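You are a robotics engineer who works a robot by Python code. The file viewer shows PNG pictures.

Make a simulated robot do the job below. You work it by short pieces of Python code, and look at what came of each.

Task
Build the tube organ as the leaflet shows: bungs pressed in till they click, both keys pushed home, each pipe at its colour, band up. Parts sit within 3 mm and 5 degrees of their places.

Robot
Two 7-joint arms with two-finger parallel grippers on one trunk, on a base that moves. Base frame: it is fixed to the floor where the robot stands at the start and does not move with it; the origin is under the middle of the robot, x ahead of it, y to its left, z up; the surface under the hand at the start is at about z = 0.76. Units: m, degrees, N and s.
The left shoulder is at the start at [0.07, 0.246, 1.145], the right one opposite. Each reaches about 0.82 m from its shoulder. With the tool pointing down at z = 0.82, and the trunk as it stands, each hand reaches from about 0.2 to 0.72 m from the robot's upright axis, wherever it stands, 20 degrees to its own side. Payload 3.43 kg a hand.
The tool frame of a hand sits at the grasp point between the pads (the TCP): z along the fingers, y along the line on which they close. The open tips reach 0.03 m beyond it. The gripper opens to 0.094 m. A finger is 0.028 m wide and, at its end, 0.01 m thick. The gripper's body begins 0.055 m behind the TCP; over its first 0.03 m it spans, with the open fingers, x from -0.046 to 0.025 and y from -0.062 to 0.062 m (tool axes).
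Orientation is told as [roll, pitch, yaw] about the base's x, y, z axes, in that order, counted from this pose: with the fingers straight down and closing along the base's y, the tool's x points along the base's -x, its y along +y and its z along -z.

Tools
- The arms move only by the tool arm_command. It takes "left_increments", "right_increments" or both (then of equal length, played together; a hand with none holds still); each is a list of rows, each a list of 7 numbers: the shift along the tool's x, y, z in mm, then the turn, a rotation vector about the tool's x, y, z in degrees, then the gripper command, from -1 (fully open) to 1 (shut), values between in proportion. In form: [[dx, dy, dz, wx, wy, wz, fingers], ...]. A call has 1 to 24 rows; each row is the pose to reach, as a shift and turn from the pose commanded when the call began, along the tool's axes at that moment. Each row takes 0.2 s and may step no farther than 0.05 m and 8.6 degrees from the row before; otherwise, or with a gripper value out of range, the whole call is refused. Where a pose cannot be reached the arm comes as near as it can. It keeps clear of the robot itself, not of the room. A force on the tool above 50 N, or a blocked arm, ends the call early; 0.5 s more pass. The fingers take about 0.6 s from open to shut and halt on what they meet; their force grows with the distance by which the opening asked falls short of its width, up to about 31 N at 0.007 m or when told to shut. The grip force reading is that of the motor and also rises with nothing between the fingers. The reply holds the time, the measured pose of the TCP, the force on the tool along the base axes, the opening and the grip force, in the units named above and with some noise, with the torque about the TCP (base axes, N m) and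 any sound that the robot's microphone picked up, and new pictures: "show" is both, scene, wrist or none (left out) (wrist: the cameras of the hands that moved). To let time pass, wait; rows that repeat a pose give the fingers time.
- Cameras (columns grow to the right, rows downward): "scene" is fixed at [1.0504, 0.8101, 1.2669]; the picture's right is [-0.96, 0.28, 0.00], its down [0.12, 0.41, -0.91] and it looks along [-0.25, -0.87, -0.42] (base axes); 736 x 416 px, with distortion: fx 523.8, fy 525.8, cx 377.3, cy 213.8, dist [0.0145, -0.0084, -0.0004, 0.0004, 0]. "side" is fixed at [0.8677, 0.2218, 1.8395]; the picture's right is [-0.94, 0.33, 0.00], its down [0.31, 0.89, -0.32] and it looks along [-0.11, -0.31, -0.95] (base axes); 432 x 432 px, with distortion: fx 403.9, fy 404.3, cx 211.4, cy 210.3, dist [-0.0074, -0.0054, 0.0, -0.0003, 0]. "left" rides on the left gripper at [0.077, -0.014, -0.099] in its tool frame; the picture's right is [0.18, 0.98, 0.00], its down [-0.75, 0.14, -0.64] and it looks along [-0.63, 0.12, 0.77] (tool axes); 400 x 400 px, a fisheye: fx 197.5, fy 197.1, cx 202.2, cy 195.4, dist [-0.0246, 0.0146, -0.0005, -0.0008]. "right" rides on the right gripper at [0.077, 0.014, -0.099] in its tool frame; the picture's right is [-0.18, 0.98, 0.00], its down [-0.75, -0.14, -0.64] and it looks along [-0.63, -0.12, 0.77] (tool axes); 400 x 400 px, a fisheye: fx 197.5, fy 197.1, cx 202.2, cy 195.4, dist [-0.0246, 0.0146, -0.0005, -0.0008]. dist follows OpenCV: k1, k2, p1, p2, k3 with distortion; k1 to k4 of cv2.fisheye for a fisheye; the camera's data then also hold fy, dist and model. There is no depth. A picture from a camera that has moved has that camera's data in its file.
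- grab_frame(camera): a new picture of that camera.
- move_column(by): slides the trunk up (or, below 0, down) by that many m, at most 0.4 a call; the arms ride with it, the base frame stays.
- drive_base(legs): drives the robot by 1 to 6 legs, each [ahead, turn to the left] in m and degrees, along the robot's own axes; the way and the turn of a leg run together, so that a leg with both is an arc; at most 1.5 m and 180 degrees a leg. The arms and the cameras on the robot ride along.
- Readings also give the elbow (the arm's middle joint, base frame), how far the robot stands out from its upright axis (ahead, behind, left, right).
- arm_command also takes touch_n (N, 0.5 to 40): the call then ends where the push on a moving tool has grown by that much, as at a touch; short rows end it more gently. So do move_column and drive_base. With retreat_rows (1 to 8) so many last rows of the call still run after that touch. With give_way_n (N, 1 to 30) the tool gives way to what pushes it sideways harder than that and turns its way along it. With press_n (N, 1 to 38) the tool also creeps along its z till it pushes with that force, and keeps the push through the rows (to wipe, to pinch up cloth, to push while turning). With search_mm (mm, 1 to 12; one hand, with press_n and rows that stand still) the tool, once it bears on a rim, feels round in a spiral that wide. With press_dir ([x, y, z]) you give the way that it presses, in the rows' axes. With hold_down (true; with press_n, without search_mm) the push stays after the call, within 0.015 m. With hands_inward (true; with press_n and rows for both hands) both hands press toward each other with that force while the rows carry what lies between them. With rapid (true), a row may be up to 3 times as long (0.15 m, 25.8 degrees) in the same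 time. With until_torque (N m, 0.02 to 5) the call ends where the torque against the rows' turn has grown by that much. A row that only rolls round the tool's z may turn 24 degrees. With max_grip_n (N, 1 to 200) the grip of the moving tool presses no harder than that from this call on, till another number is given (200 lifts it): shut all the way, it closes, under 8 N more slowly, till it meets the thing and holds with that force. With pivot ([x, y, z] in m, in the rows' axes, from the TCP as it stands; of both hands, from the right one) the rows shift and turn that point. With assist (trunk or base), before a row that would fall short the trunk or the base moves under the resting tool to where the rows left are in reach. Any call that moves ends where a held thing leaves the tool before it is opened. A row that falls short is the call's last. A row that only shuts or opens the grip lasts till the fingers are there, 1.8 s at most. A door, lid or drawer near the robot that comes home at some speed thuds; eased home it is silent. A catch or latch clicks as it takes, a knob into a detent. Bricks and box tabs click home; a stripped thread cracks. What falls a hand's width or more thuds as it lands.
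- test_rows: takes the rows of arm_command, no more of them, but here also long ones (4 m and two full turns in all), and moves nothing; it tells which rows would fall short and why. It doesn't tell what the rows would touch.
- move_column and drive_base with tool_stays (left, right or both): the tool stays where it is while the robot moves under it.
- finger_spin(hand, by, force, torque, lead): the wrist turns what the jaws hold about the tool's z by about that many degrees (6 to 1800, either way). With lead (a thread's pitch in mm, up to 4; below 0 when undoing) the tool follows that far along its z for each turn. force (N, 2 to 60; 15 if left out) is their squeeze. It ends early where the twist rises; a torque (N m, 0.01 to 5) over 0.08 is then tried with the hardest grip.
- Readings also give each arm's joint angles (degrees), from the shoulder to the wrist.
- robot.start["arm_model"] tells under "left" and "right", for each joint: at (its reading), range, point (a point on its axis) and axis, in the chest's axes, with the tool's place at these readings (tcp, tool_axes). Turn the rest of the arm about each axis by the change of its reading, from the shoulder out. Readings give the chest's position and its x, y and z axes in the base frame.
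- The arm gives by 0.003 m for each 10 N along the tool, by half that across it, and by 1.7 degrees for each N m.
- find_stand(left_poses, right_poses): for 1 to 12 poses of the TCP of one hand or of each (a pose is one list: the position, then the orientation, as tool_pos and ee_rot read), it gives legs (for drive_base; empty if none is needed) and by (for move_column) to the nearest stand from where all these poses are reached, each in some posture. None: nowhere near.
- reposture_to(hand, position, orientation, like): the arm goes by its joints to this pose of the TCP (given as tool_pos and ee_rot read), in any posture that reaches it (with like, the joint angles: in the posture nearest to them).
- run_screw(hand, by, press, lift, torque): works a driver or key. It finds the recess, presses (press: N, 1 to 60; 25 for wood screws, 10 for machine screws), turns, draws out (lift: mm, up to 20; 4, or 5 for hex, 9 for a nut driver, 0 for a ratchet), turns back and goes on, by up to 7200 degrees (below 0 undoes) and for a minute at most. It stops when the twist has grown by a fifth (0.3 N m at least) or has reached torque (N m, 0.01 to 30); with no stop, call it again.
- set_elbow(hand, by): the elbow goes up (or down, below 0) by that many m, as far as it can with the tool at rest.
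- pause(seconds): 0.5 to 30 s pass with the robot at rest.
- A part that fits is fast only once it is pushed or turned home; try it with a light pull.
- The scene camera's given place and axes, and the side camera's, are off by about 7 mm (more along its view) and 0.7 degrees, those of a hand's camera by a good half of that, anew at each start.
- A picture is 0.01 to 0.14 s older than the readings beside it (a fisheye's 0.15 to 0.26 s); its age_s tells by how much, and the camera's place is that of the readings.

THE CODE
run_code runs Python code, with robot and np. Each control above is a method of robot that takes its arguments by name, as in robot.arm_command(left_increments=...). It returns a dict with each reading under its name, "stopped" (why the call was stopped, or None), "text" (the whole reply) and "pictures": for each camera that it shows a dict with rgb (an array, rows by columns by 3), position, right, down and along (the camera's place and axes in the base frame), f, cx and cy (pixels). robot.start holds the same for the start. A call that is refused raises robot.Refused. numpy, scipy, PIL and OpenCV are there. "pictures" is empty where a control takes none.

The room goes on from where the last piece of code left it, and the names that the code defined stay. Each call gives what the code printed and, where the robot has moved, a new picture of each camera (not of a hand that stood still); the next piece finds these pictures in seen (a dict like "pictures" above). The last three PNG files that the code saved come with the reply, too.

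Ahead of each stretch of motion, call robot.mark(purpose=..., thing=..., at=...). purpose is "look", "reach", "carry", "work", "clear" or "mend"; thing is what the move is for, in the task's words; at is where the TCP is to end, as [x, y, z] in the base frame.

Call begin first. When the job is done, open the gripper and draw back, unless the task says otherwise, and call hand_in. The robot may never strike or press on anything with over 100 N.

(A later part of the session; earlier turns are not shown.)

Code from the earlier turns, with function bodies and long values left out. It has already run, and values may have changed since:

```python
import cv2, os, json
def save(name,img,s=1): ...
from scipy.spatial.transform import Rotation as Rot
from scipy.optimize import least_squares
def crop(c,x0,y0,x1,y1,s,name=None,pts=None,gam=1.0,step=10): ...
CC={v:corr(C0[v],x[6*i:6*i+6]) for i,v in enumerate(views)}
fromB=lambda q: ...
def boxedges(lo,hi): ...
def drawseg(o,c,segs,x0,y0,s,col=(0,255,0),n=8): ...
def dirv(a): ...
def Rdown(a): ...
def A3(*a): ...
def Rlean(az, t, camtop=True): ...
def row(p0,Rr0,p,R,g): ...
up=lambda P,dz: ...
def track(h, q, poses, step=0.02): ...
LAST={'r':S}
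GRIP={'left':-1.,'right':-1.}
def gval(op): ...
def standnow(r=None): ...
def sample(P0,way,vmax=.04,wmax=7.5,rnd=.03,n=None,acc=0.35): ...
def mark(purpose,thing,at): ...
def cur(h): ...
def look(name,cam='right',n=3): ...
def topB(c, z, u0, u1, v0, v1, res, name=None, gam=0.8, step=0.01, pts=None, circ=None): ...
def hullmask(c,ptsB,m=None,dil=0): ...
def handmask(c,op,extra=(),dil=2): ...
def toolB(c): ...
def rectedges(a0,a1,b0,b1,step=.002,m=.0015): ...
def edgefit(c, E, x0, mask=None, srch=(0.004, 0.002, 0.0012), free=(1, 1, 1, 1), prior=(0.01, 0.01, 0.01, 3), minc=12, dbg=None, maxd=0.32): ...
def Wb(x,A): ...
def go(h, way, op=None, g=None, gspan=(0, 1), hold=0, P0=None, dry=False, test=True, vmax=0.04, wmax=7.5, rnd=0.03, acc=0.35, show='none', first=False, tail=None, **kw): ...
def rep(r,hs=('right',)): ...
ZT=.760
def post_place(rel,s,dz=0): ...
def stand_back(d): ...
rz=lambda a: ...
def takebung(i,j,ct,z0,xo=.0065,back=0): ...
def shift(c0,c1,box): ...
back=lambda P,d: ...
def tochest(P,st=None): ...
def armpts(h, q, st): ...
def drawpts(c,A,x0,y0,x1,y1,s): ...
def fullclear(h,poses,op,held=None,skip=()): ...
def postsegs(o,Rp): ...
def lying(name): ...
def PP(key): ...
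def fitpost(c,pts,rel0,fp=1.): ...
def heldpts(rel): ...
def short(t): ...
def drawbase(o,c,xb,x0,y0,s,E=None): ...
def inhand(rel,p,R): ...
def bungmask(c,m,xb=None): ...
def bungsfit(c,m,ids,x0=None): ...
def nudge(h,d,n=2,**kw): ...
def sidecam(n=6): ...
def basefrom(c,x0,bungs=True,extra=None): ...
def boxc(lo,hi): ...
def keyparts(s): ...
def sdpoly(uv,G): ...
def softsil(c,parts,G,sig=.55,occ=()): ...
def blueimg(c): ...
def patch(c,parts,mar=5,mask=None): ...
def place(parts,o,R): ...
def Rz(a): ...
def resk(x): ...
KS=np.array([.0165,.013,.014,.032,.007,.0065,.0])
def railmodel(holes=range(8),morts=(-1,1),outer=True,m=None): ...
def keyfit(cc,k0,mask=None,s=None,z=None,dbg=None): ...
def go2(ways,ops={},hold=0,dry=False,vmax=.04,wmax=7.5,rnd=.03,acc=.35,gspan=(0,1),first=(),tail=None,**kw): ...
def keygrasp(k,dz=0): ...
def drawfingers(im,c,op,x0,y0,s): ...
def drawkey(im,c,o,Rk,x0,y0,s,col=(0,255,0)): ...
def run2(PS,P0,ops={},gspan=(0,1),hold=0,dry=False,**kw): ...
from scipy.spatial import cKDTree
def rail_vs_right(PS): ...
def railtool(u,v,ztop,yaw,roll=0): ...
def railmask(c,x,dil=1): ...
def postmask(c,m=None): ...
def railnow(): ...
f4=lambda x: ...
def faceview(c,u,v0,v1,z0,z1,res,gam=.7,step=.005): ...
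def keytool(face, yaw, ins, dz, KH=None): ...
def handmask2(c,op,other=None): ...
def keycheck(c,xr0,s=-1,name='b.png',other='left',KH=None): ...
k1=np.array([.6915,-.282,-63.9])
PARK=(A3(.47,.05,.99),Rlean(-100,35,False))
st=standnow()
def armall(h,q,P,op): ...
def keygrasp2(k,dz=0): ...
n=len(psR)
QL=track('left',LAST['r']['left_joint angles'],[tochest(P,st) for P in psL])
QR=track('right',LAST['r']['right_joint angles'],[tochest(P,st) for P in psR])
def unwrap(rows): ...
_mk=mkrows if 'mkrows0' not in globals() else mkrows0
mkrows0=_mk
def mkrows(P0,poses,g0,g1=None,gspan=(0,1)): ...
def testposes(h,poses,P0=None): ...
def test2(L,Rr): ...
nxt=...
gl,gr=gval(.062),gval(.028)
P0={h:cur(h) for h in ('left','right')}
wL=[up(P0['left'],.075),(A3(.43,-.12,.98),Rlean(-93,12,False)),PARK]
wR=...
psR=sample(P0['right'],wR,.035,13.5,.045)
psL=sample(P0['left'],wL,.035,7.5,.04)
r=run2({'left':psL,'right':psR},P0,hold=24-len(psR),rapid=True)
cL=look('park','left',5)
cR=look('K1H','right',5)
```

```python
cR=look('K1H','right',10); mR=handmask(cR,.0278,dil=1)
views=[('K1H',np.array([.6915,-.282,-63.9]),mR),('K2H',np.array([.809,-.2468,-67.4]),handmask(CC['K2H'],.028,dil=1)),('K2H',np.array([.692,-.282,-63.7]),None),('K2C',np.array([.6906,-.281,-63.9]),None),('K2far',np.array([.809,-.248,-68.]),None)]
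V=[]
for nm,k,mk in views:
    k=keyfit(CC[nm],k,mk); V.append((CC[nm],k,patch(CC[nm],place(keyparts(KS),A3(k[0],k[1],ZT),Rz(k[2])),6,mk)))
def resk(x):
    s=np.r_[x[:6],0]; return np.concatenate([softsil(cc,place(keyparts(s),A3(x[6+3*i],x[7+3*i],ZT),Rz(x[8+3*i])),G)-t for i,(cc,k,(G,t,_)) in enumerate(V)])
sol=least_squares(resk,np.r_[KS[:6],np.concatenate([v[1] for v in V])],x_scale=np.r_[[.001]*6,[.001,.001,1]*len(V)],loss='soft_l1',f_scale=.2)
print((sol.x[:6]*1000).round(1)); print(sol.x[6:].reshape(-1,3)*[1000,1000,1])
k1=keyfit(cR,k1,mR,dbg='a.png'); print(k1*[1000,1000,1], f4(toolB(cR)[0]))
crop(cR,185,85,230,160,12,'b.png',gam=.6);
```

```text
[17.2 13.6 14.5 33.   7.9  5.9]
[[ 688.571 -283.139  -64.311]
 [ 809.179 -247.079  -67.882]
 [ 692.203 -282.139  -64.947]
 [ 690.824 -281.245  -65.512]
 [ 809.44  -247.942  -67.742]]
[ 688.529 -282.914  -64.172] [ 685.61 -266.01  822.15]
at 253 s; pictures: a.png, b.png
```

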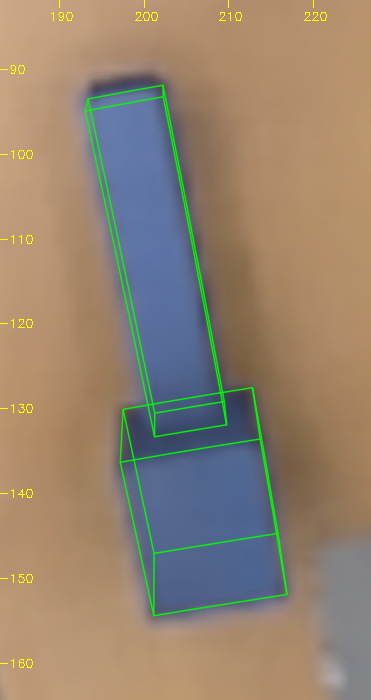

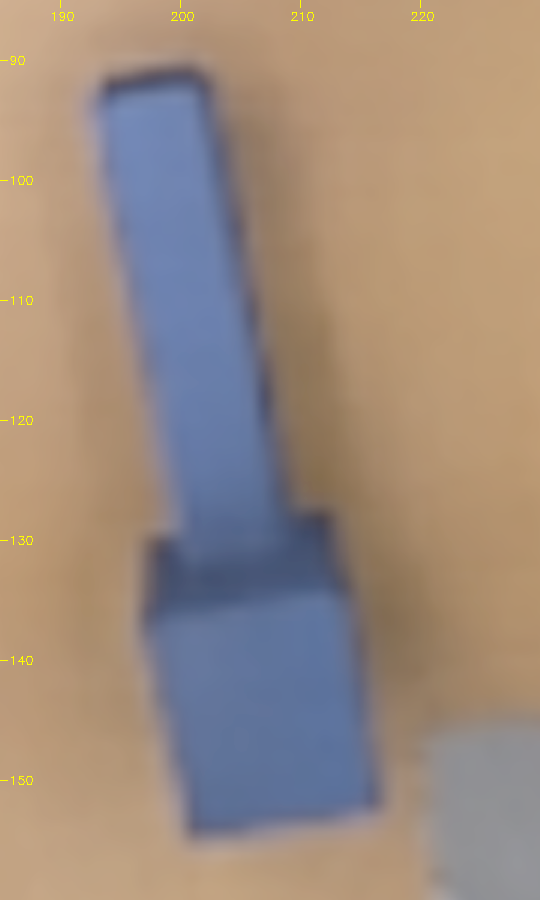

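```python
KS=np.array([.0167,.013,.014,.033,.0073,.0062,0])
T=keygrasp2(k1); mark('reach','key',T[0])
r=go('right',[up(T,.012),T],vmax=.012,rnd=.008,tail=[1.,1.])
cR=look('K1C','right',8); save('a.png',cR['rgb'],2)
mR=handmask(cR,.013,dil=1); kk=keyfit(cR,k1,mR,dbg='b.png'); p,R=toolB(cR); KH1=R.T@(A3(kk[0],kk[1],ZT)-p); print(kk*[1000,1000,1],KH1*1000,np.degrees(np.arctan2(R[1,0],R[0,0])))
```

```text
t 255.2 stopped - {'right_mean force': [0.2, -0.5, 0.1]} chest z 1.2305
   right uvz [ 681.2 -269.1  793.4] F [-0.1  0.6  0.4] T [-0.01  0.01  0.  ] op 0.0132 gf 31.0 q [73, 6, 69, 37, 77, 74, 72] sw 74
      cam-pose [ 680.4 -269.4  793.9] off aim [-1.2 -0.8 -0.6] [-0.28  0.38 -0.09]
[ 686.564 -282.952  -63.238] [14.885  0.061 33.894] -64.2638823540885
at 255 s; pictures: scene, right, side, a.png, b.png
```

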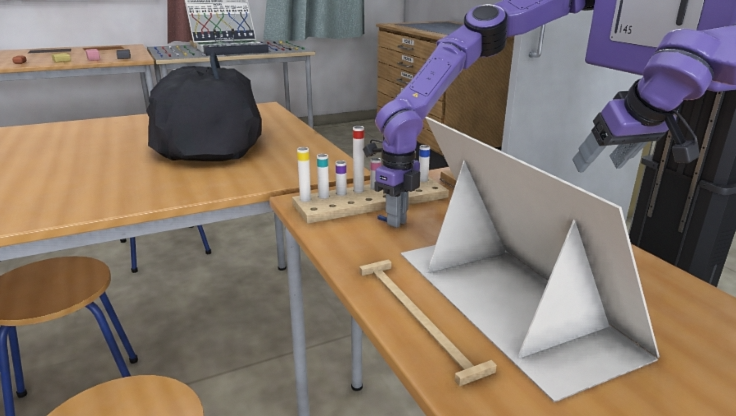

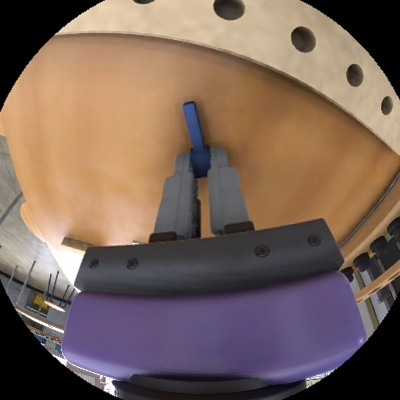

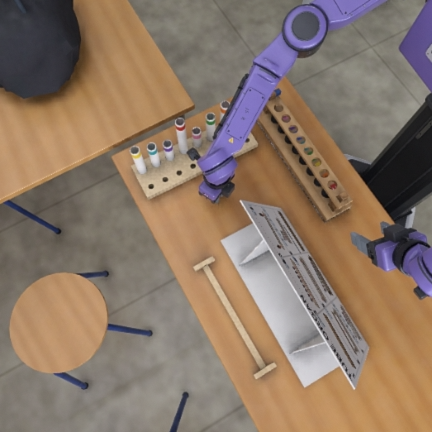

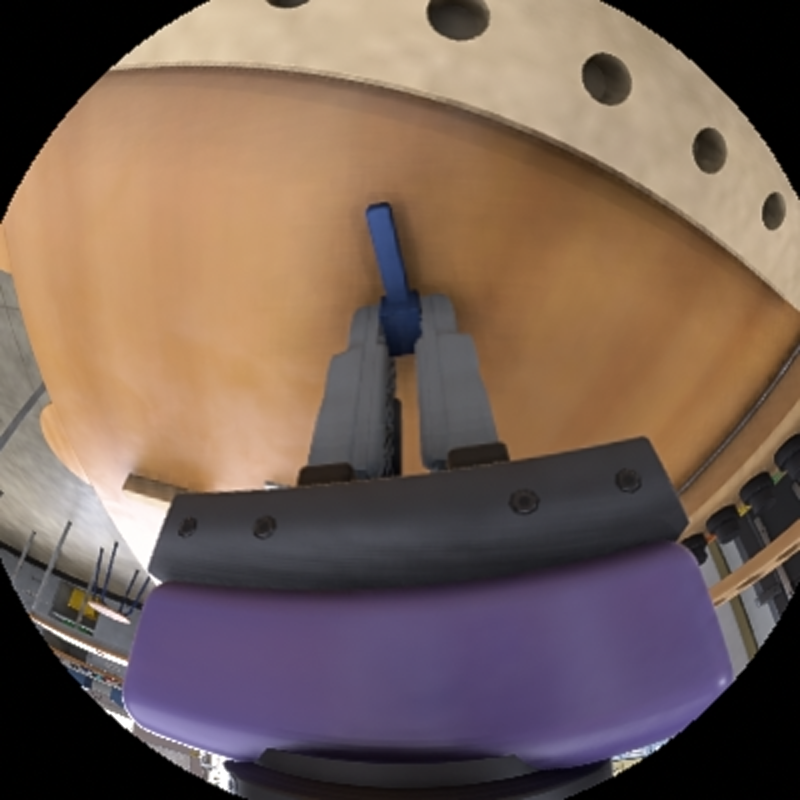

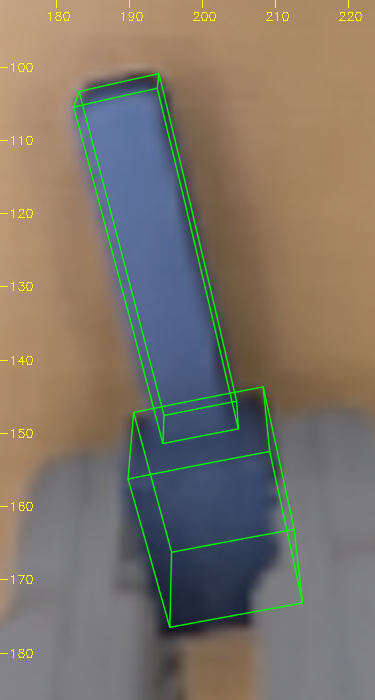

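```python
RK1=Rz(-1.0)@np.diag([1,-1,-1])   # key axes in the tool frame (1 degree off)
RK1=R.T@Rz(kk[2]); RK1=Rot.from_rotvec([0,0,Rot.from_matrix(RK1@np.diag([1,-1,-1])).as_rotvec()[2]*.6]).as_matrix()@np.diag([1,-1,-1]); print(RK1.round(3))
KEYP1=np.vstack(keyparts(KS))@RK1.T+KH1
def keytool2(face,yaw,ins,dz):
    R=Rz(yaw)@RK1.T; o=np.asarray(face)+dirv(yaw)*(ins-KS[3])+[0,0,dz]; return o-R@KH1,R
F9=A3(.406,-.0812,.8435); PRE=keytool2(F9,-.4,-.009,.006); print(PRE[0])
P=cur('right')
way=[(P[0]+[-.004,0,.05],P[1]),(A3(.58,-.255,.905),Rdown(-45)),(A3(.42,-.165,.92),Rdown(-10)),(A3(.345,-.125,.903),PRE[1]),PRE]
ps=sample(P,way,.04,7.5,.03); fullclear('right',ps,.013,held=KEYP1); print(len(ps),testposes('right',ps))
QR=track('right',LAST['r']['right_joint angles'],[tochest(P_,standnow()) for P_ in ps]); AL=armall('left',np.array(LAST['r']['left_joint angles']),cur('left'),.062)
print([round(cKDTree(AL).query(armall('right',b,pb,.013))[0].min()*1000) for b,pb in zip(QR,ps)])
```

```text
[[ 1.    -0.011  0.   ]
 [-0.011 -1.     0.   ]
 [ 0.     0.    -1.   ]]
[ 0.349 -0.081  0.883]
{'arm': {}, 'hand': {'table': (17, 0), 'rail': (30, 13)}, 'held': {'table': (14, 0), 'tray': (33, 0), 'post9': (8, 13), 'rail': (7, 13)}} end q [ 89.   4.  63. 115.  55.  78.  88.] sw [74. 73. 73. 74. 77.] err 0.0
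14 every row is in reach
[287, 289, 271, 251, 234, 209, 180, 160, 150, 137, 124, 112, 94, 84]
at 255 s; pictures: scene, side
```

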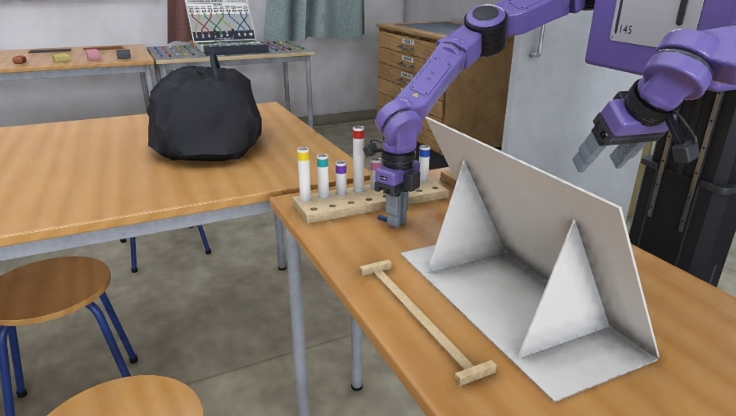

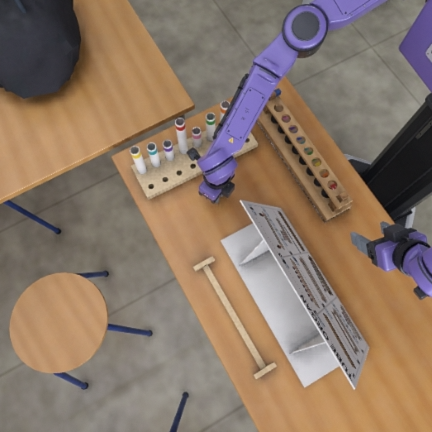

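```python
mark('carry','key',PRE[0])
r=go('right',way,vmax=.034,rnd=.03,acc=.25,hold=2)
cR=look('k1pre','right',8); cL=look('k1preL','left',8)
save('a.png',np.hstack([cL['rgb'],cR['rgb']]),2); crop(cR,150,55,250,180,8,'b.png',gam=.6); crop(cL,140,85,215,150,12,'c.png',gam=.7);
```

```text
t 259.2 stopped - {'right_mean force': [0.6, 0.4, -0.3]} chest z 1.2305
   right uvz [348.4 -78.7 882.3] F [-1.1  0.1 -0.2] T [-0.02 -0.04  0.03] op 0.0132 gf 30.9 q [89, 4, 64, 115, 55, 78, 88] sw 78
      cam-pose [350.  -80.3 882.1] off aim [ 0.8  0.3 -1.3] [ 0.32 -0.36  0.08]
at 259 s; pictures: scene, right, side, a.png, b.png, c.png
```

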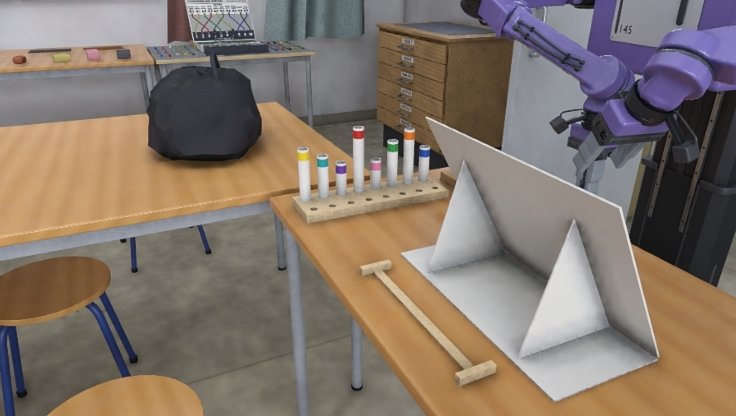

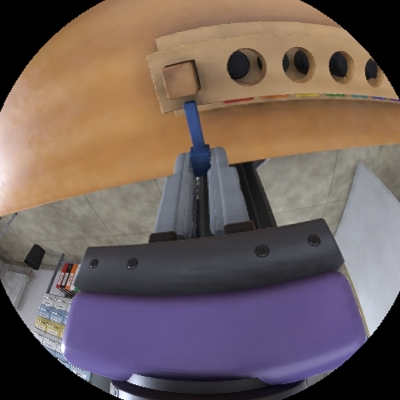

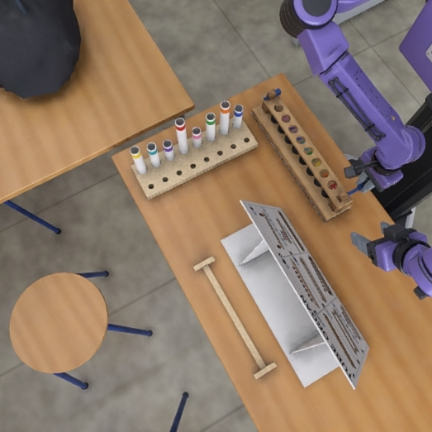

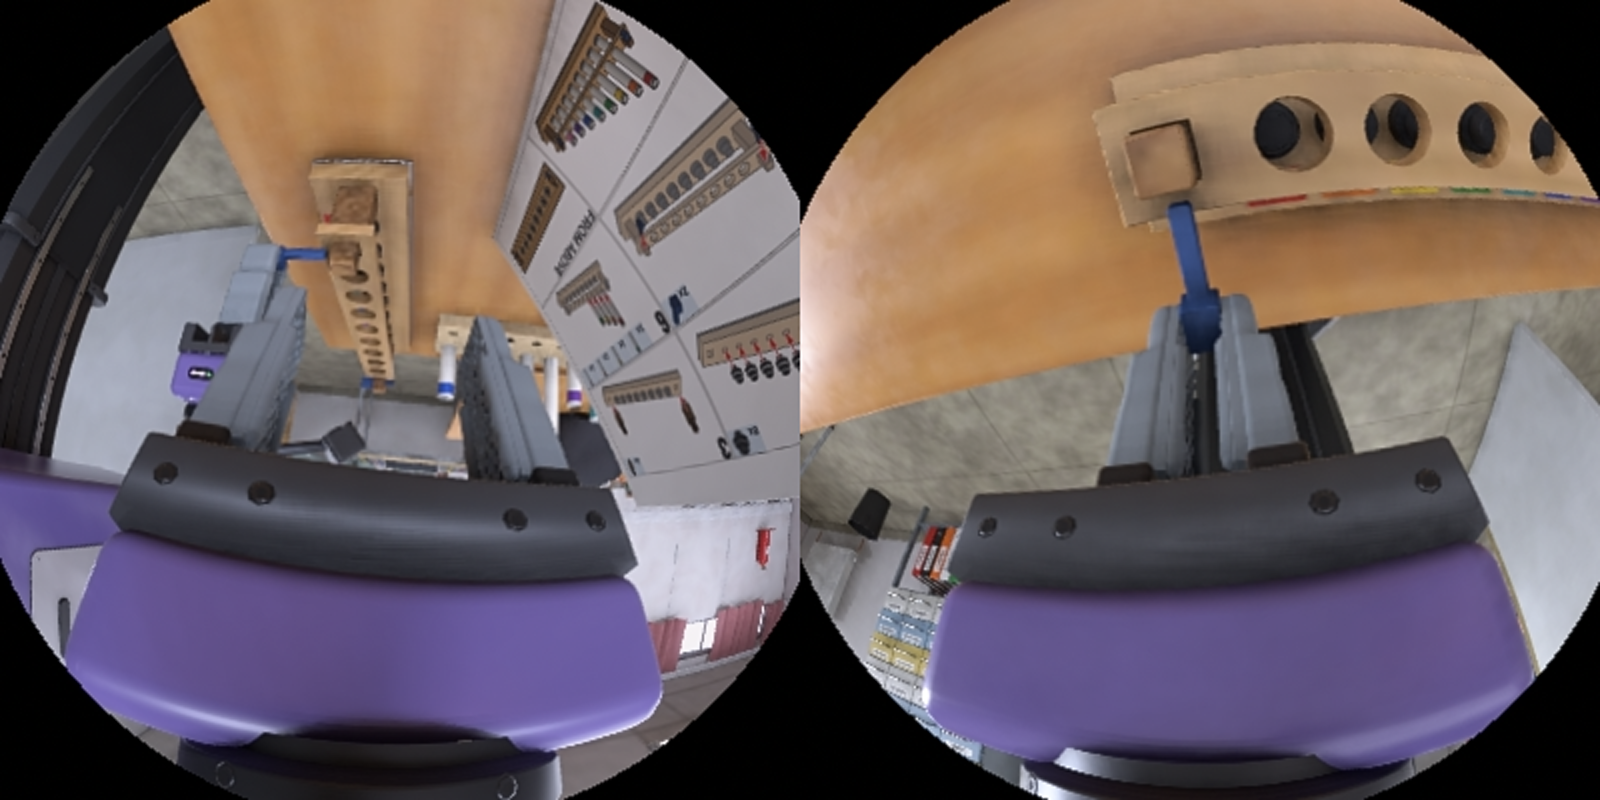

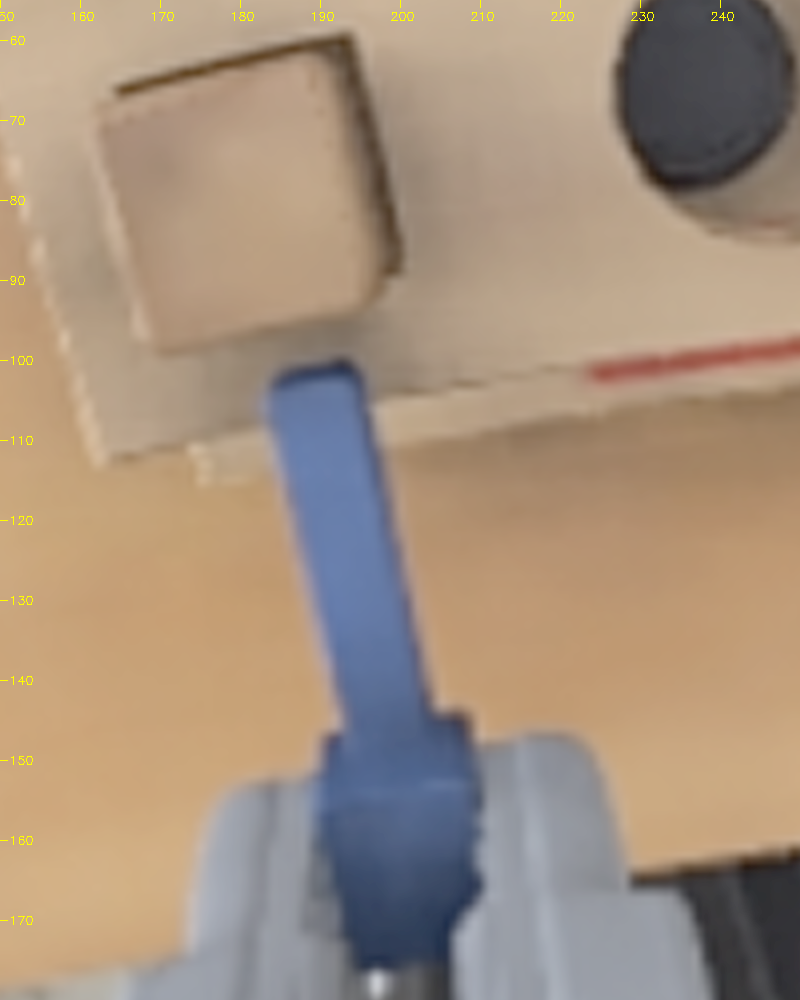

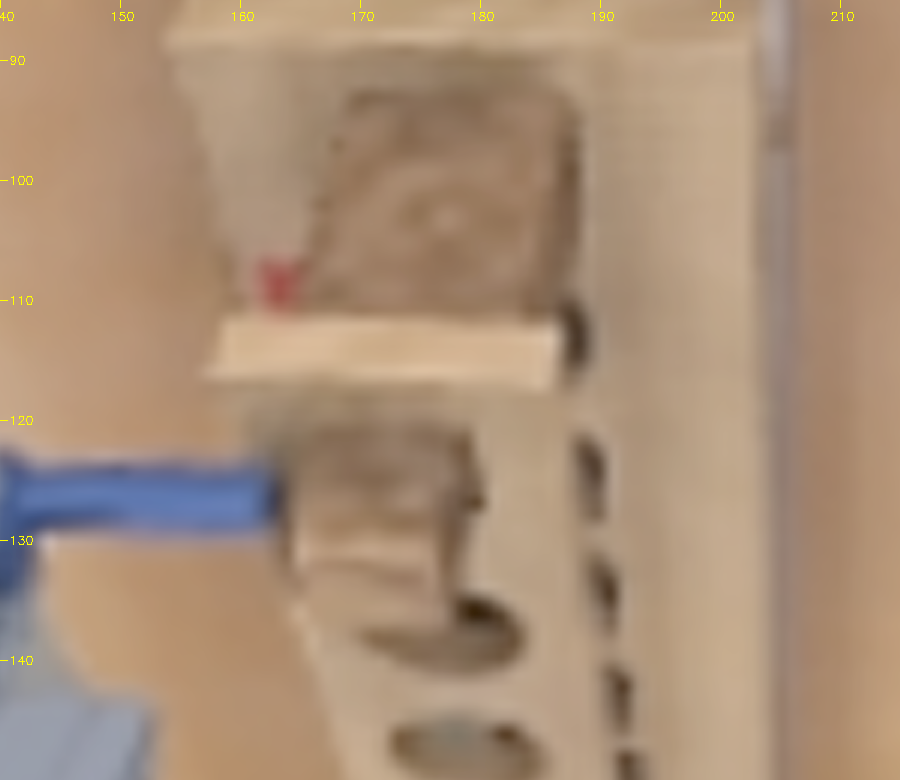

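```python
def keyrel(cR,cL,xr0,dbg=True):
    mR=handmask(cR,.013); p,R=toolB(cR); ok=p+R@KH1; Rk=R@RK1
    for Pp in keyparts(KS): mR=np.maximum(mR,cv2.dilate(hullmask(cR,Pp@Rk.T+ok),np.ones((5,5),np.uint8)))
    m=hullmask(cR,boxc((-.0115,-.011,0),(.0115,.011,.023))+Wb(xr0,np.array([0,.175])),mR.copy())
    x,q,_=edgefit(cR,railmodel(morts=[]),xr0,m,srch=(.004,.002,.0015),free=(1,1,1,1),prior=(.02,.02,.02,1),minc=5); o=Wb(x,np.array([0,.175])); Rr=Rz(x[3])
    tip=ok+Rk@[KS[3],0,0]
    print('rail',f4(x),q,'| tip from hole mouth',f4(Rr.T@(tip-o)+[.01,0,0]),'key yaw,pitch',round(np.degrees(np.arctan2(Rk[1,0],Rk[0,0]))-x[3],2),round(np.degrees(np.arcsin(Rk[2,0])),2))
    im=crop(cR,145,45,225,160,8,gam=.6); drawkey(im,cR,ok,Rk,145,45,8)
    drawseg(im,cR,[(fromB(o+Rr@a),fromB(o+Rr@b)) for a,b in boxedges((-.0105,-.0097,0),(.0105,.0097,0))+boxedges((-.0218,-.02,0),(.0218,.02,0))],145,45,8,(255,255,0))
    drawseg(im,cR,[(fromB(o+Rr@a),fromB(o+Rr@b)) for a,b in boxedges((-.009,-.008,.021),(.009,.008,.021))],145,45,8,(255,0,0))
    save('a.png',im)
    # left camera
    mL=handmask(cL,.062); m=hullmask(cL,boxc((-.0115,-.011,0),(.0115,.011,.023))+o,mL.copy())
    for Pp in keyparts(KS): m=np.maximum(m,cv2.dilate(hullmask(cL,Pp@Rk.T+ok),np.ones((7,7),np.uint8)))
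    xl,ql,_=edgefit(cL,railmodel(morts=[]),x,m,srch=(.005,.003),free=(1,1,0,1),prior=(.02,.02,.02,.5),minc=4,maxd=.45); ol=Wb(xl,np.array([0,.175])); print('rail L',f4(xl),ql)
    okl=ok+ol-o
    im=crop(cL,135,105,195,145,16,gam=.7); drawkey(im,cL,okl,Rk,135,105,16)
    drawseg(im,cL,[(fromB(ol+Rr@a),fromB(ol+Rr@b)) for a,b in boxedges((-.0218,-.06,-.01),(.0218,.02,0))+boxedges((-.0098,-.0088,0),(.0098,.0088,.021))],135,105,16,(255,255,0))
    save('b.png',im)
    return x,xl
xr9,xl9=keyrel(cR,cL,np.array([.415,-.2565,.8435,-.4]))
topB(cR,xr9[2]+.021,.395,.435,-.10,-.06,.00006,name='c.png',step=.005,pts=Wb(np.r_[Wb(xr9,np.array([0,.175])),xr9[3]],np.array(rectedges(-.009,.009,-.008,.008,.001))[:,:2]));
```

```text
rail [ 414.14 -255.11  844.03   -0.43] (180, 0.34) | tip from hole mouth [-7.39 -0.64  4.48] key yaw,pitch 0.1 0.35
rail L [ 410.96 -257.64  844.03   -0.69] (148, 0.26)
at 259 s; pictures: a.png, b.png, c.png
```

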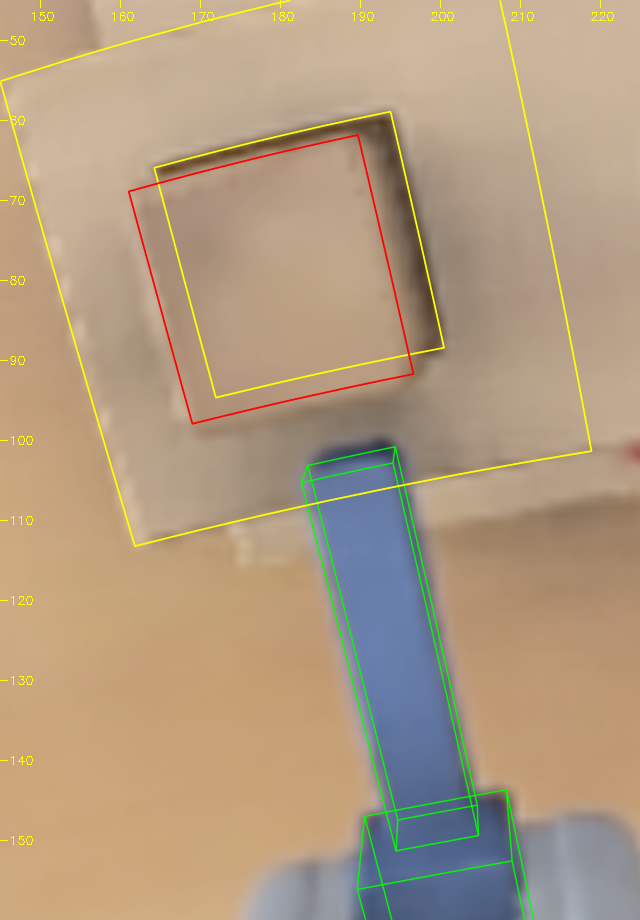

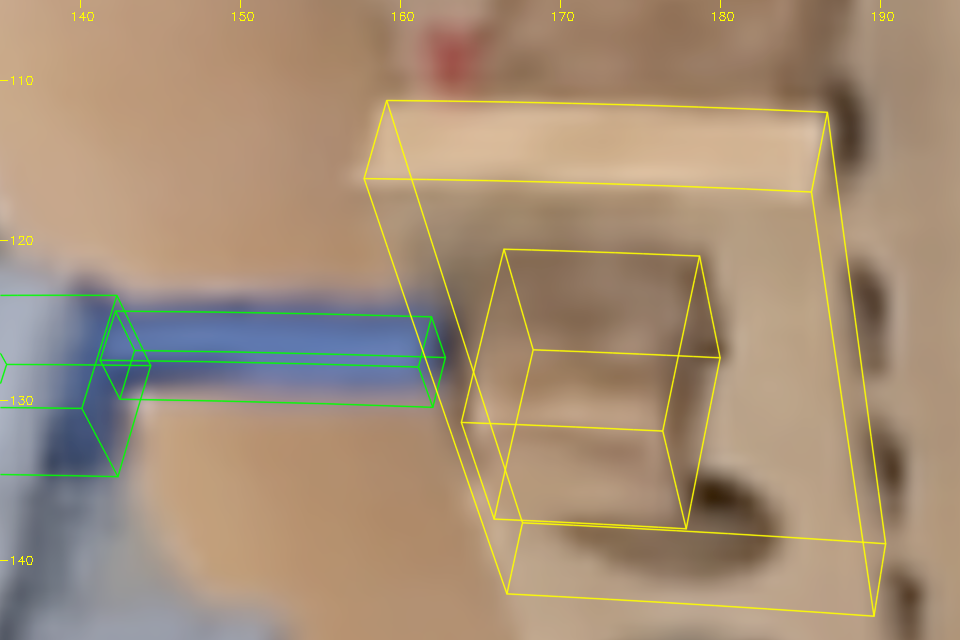

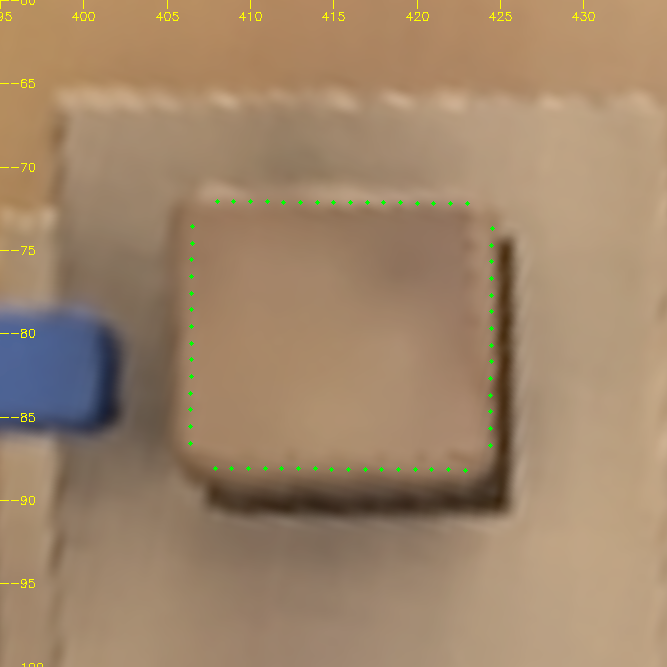

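```python
P=cur('right'); d=dirv(-.4); c_=A3(0,.0006,-.0017)
mark('work','key',P[0]+c_+d*.040)
rows=[row(P[0],P[1],P[0]+c_+d*s,P[1],1.) for s in [.001,.003,.005,.007,.009,.012,.016,.020,.024,.028,.032,.035,.037,.0385,.040,.041,.042,.043,.044,.045,.046]]
r=robot.arm_command(right_increments=rows,touch_n=3.2,show='none'); rep(r,('right',)); print(r['stopped'])
print('travel',((cur('right')[0]-P[0])*1000).round(1))
r=robot.pause(seconds=.5); rep(r,('right',))
cR=look('k1in','right',8); cL=look('k1inL','left',8); xr9,xl9=keyrel(cR,cL,xr9); save('c.png',np.hstack([cL['rgb'],cR['rgb']]),2)
```

```text
t 260.2 stopped stopped in row 3 (right hand): the force on the tool changed by as much as was asked; the commanded pose now l {} chest z 1.2304
   right uvz [350.4 -79.9 881.8] F [-0.4 -0.7  1. ] T [-0.03 -0.04 -0.01] op 0.0132 gf 31.1 q [89, 4, 63, 114, 55, 78, 88] sw 78
stopped in row 3 (right hand): the force on the tool changed by as much as was asked; the commanded pose now lies on the row's line, as far along as the tool got
travel [ 1.1 -1.1 -1.7]
t 260.8 stopped - {'right_mean force': [-0.2, 0.5, 0.3]} chest z 1.2305
   right uvz [349.5 -80.1 881.5] F [0.3 0.8 0.6] T [ 0.01 -0.04  0.01] op 0.0132 gf 30.8 q [89, 4, 63, 115, 54, 78, 88] sw 78
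rail [ 412.97 -256.98  843.98   -0.34] (174, 0.31) | tip from hole mouth [-6.72  0.33  2.95] key yaw,pitch 0.13 0.32
rail L [ 411.69 -257.68  843.98   -0.39] (149, 0.21)
at 261 s; pictures: scene, side, a.png, b.png, c.png
```

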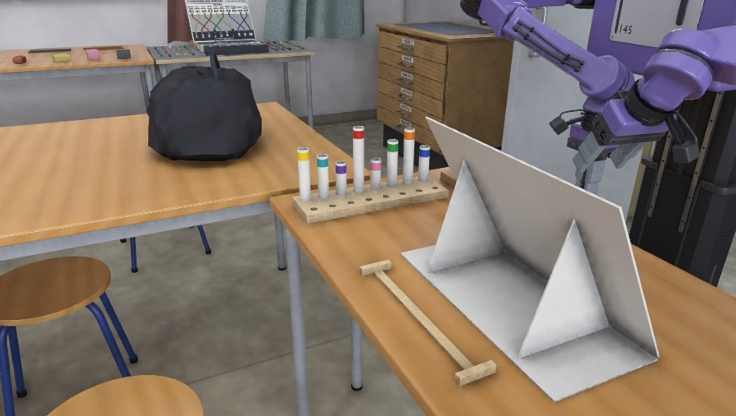

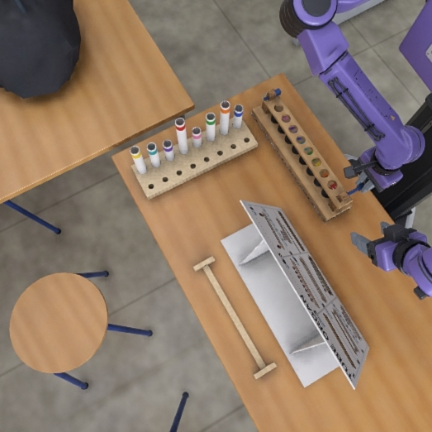

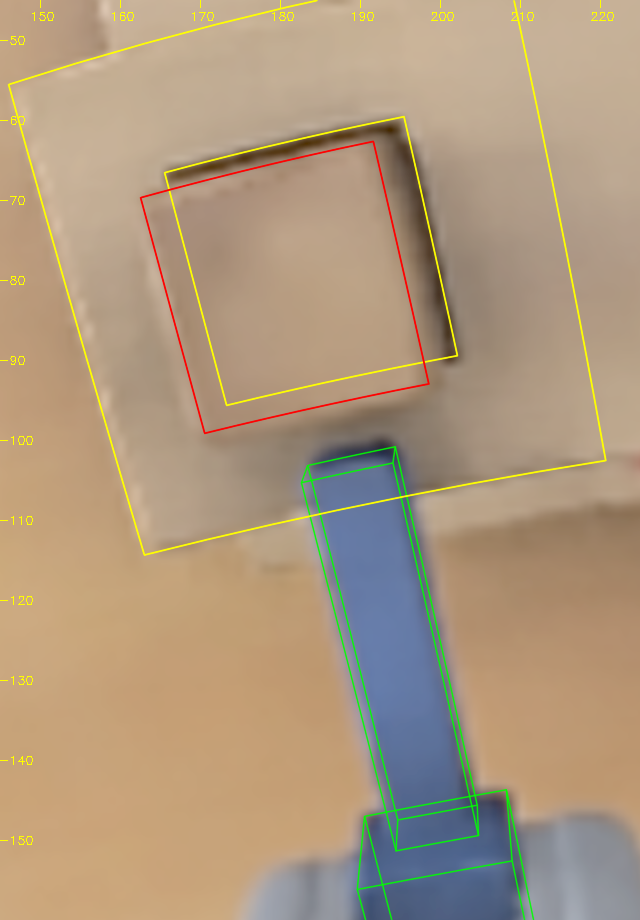

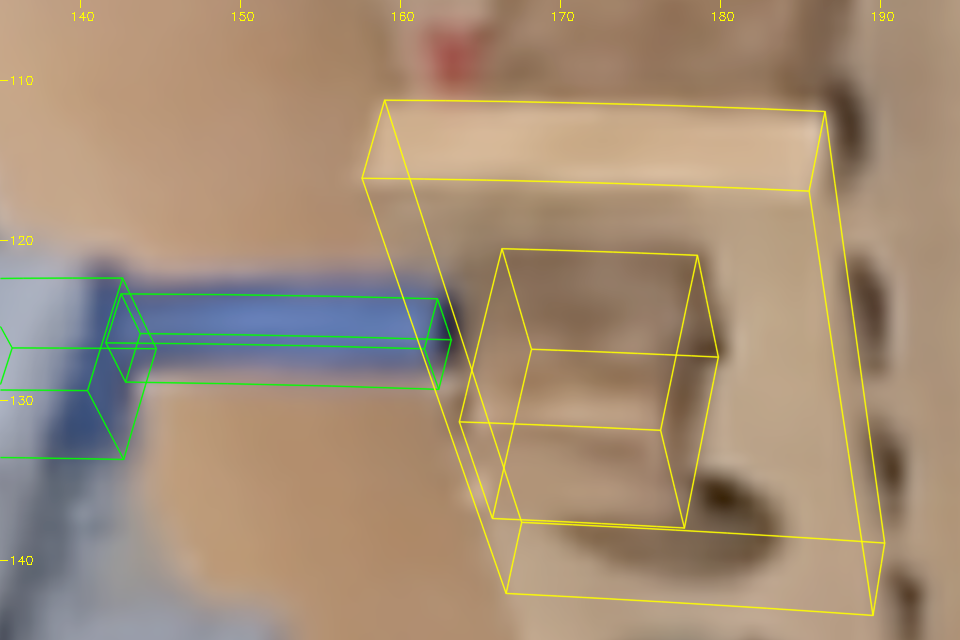

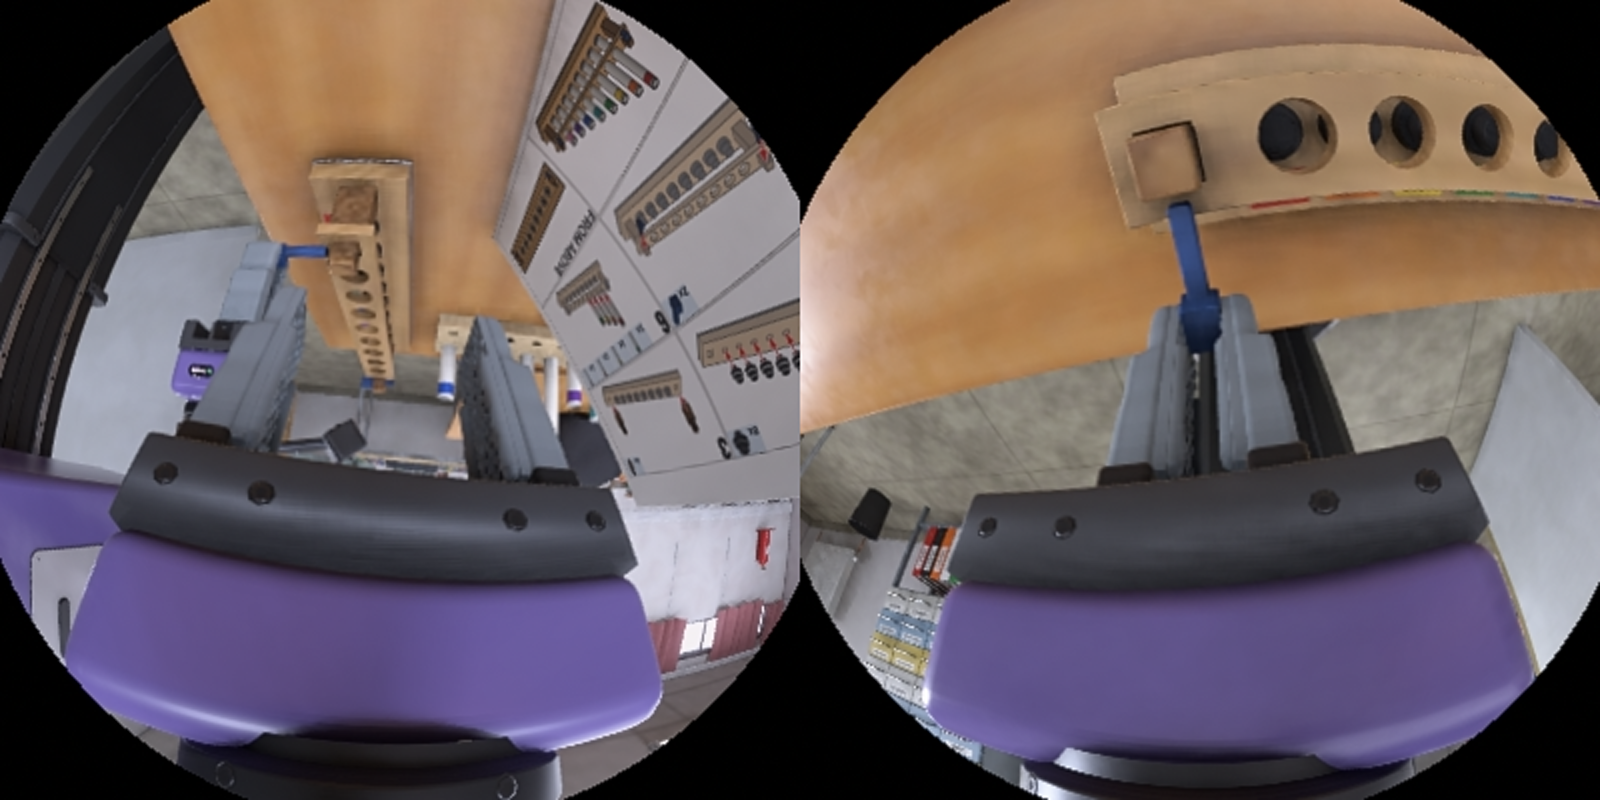

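```python
P=cur('right'); d=dirv(-.4); c_=A3(0,0,.0013)
rows=[row(P[0],P[1],P[0]+c_+d*s,P[1],1.) for s in [0,.0015,.0035,.006,.009,.012,.016,.020,.024,.028,.032,.035,.037,.0385,.040,.041,.042,.043,.044,.045,.046]]
r=robot.arm_command(right_increments=rows,touch_n=3.8,show='none'); rep(r,('right',)); print(r['stopped'])
print('travel',((cur('right')[0]-P[0])*1000).round(1))
r=robot.pause(seconds=.5); rep(r,('right',))
cR=look('k1in2','right',8); cL=look('k1in2L','left',8); xr9,xl9=keyrel(cR,cL,xr9); save('c.png',np.hstack([cL['rgb'],cR['rgb']]),2)
```

```text
t 265.3 stopped - {} chest z 1.2301
   right uvz [391.9 -80.3 882.3] F [-3.6  0.3  0.4] T [0.01 0.09 0.03] op 0.0132 gf 31.3 q [89, 6, 64, 108, 59, 77, 80] sw 77
None
travel [44.4  0.2  2. ]
t 265.8 stopped - {'right_mean force': [-2.9, 0.5, 0.7]} chest z 1.2301
   right uvz [392.2 -80.3 882.3] F [-2.9  0.1  0.5] T [-0.01  0.08  0.03] op 0.0132 gf 31.0 q [89, 6, 64, 108, 59, 77, 80] sw 77
rail [ 415.47 -255.58  845.68   -1.01] (215, 0.23) | tip from hole mouth [33.43 -0.32  3.12] key yaw,pitch 0.72 0.2
rail L [ 413.35 -256.95  845.68   -1.4 ] (146, 0.21)
at 266 s; pictures: scene, right, side, a.png, b.png, c.png
```

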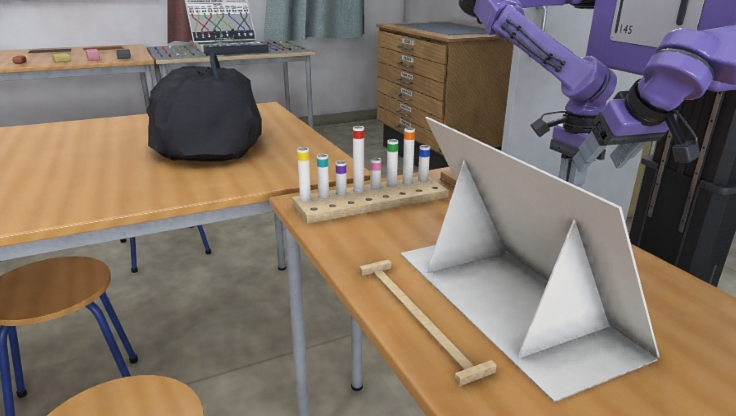

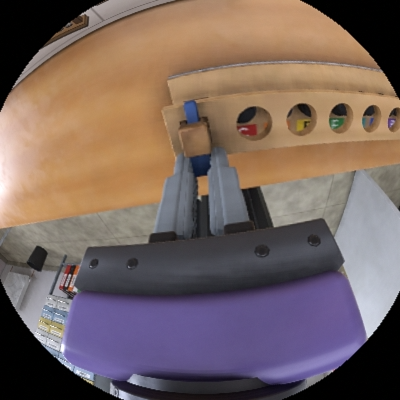

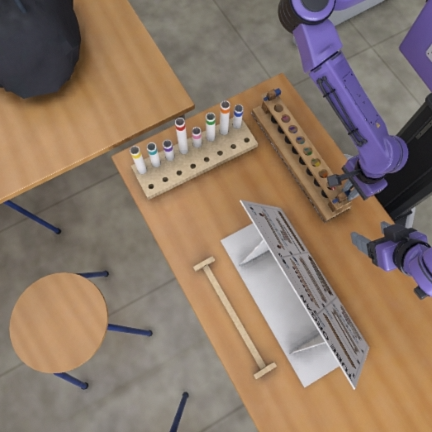

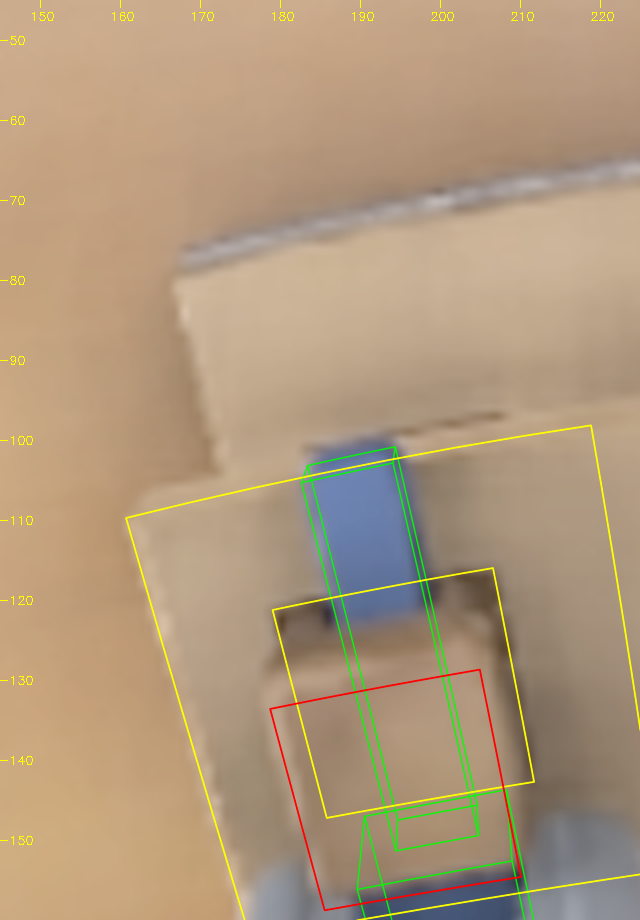

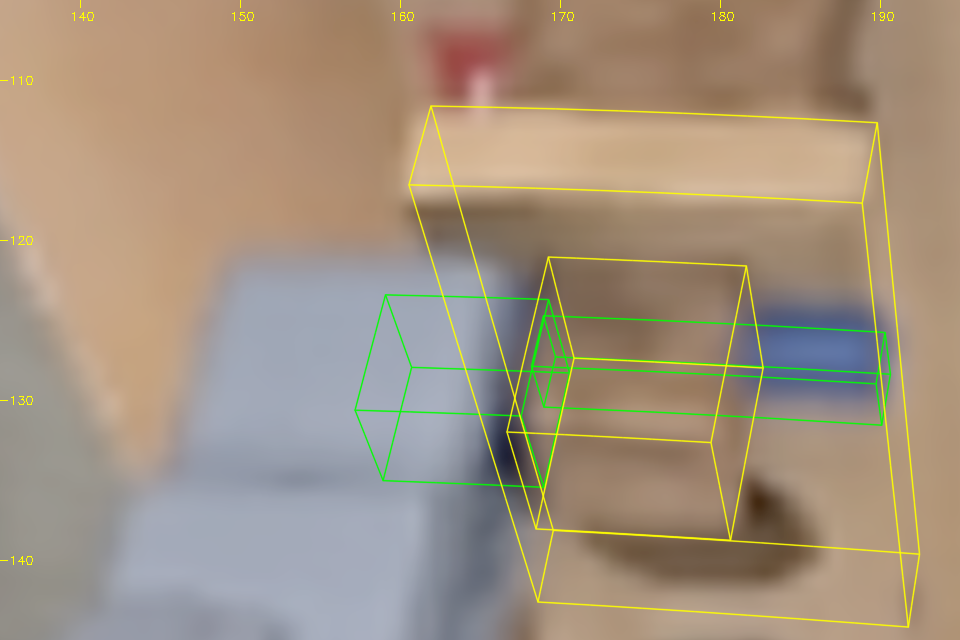

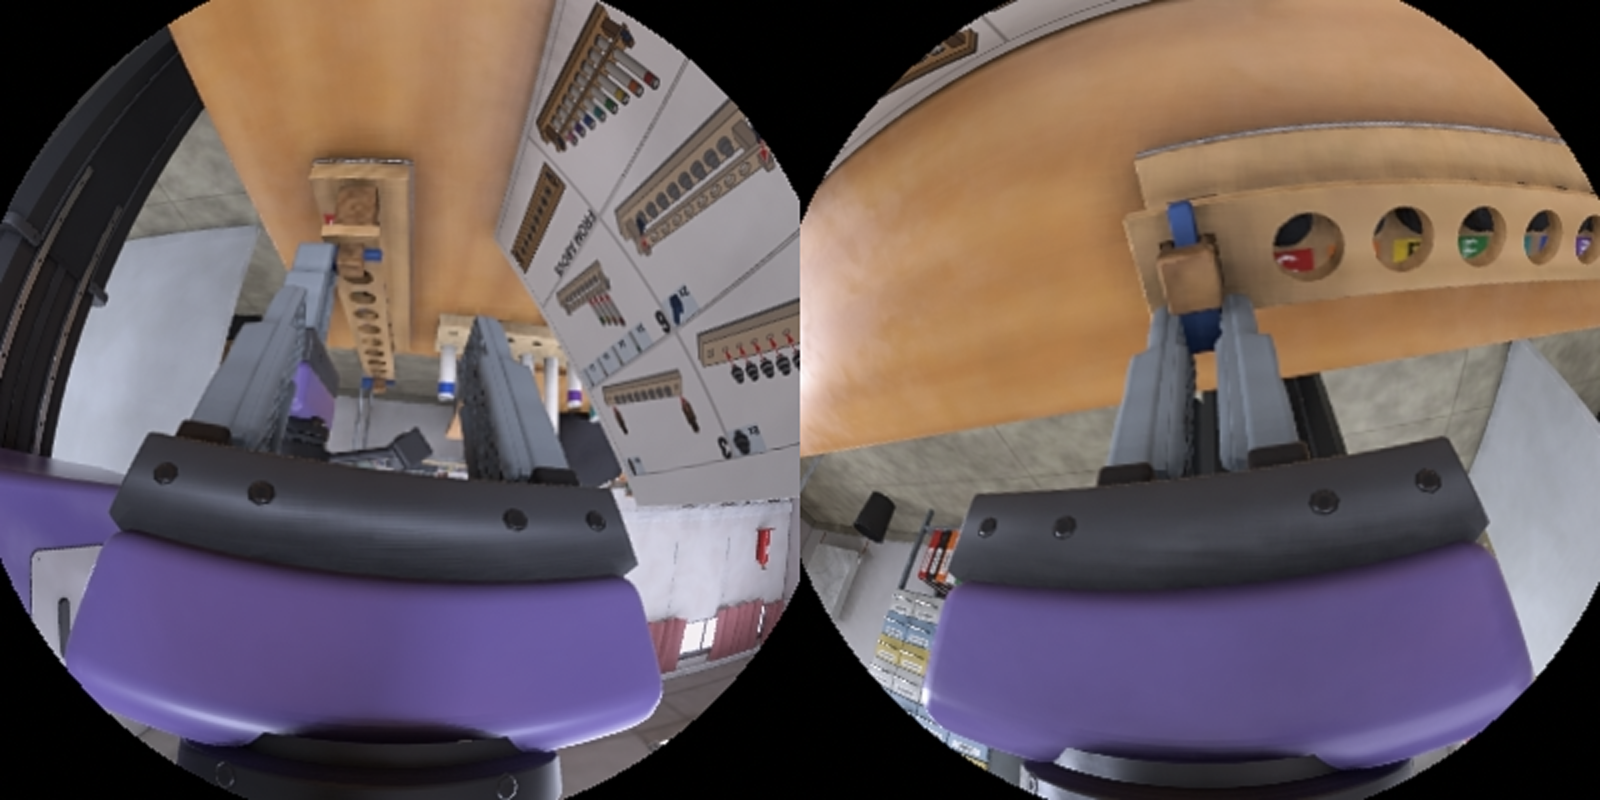

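```python
P=cur('right'); mark('work','key',P[0]-d*.0055)
rows=[row(P[0],P[1],P[0]-d*s+[0,0,-.0008*s/.0055],P[1],1.) for s in [.0015,.003,.0045,.0055,.0055,.0055]]
r=robot.arm_command(right_increments=rows,show='none'); rep(r,('right',)); print('travel',((cur('right')[0]-P[0])*1000).round(1))
cR=look('k1in3','right',8); cL=look('k1in3L','left',8); xr9,xl9=keyrel(cR,cL,xr9)
save('c.png',np.hstack([crop(CC[n],140,70,215,145,6,gam=.7) for n in ('k1inL','k1in2L','k1in3L')]))
```

```text
t 267.0 stopped - {'right_mean force': [-0.4, 0.1, -0.2]} chest z 1.2293
   right uvz [389.5 -79.8 883.2] F [-0.   0.3  0.1] T [ 0.04 -0.03 -0.01] op 0.0132 gf 30.8 q [89, 6, 64, 109, 58, 77, 81] sw 77
travel [-2.9  0.  -1. ]
rail [ 414.42 -255.61  844.19   -0.59] (201, 0.23) | tip from hole mouth [32.92 -0.51  3.73] key yaw,pitch 0.28 0.34
rail L [ 412.22 -258.08  844.19   -0.74] (143, 0.29)
at 267 s; pictures: scene, right, side, a.png, b.png, c.png
```

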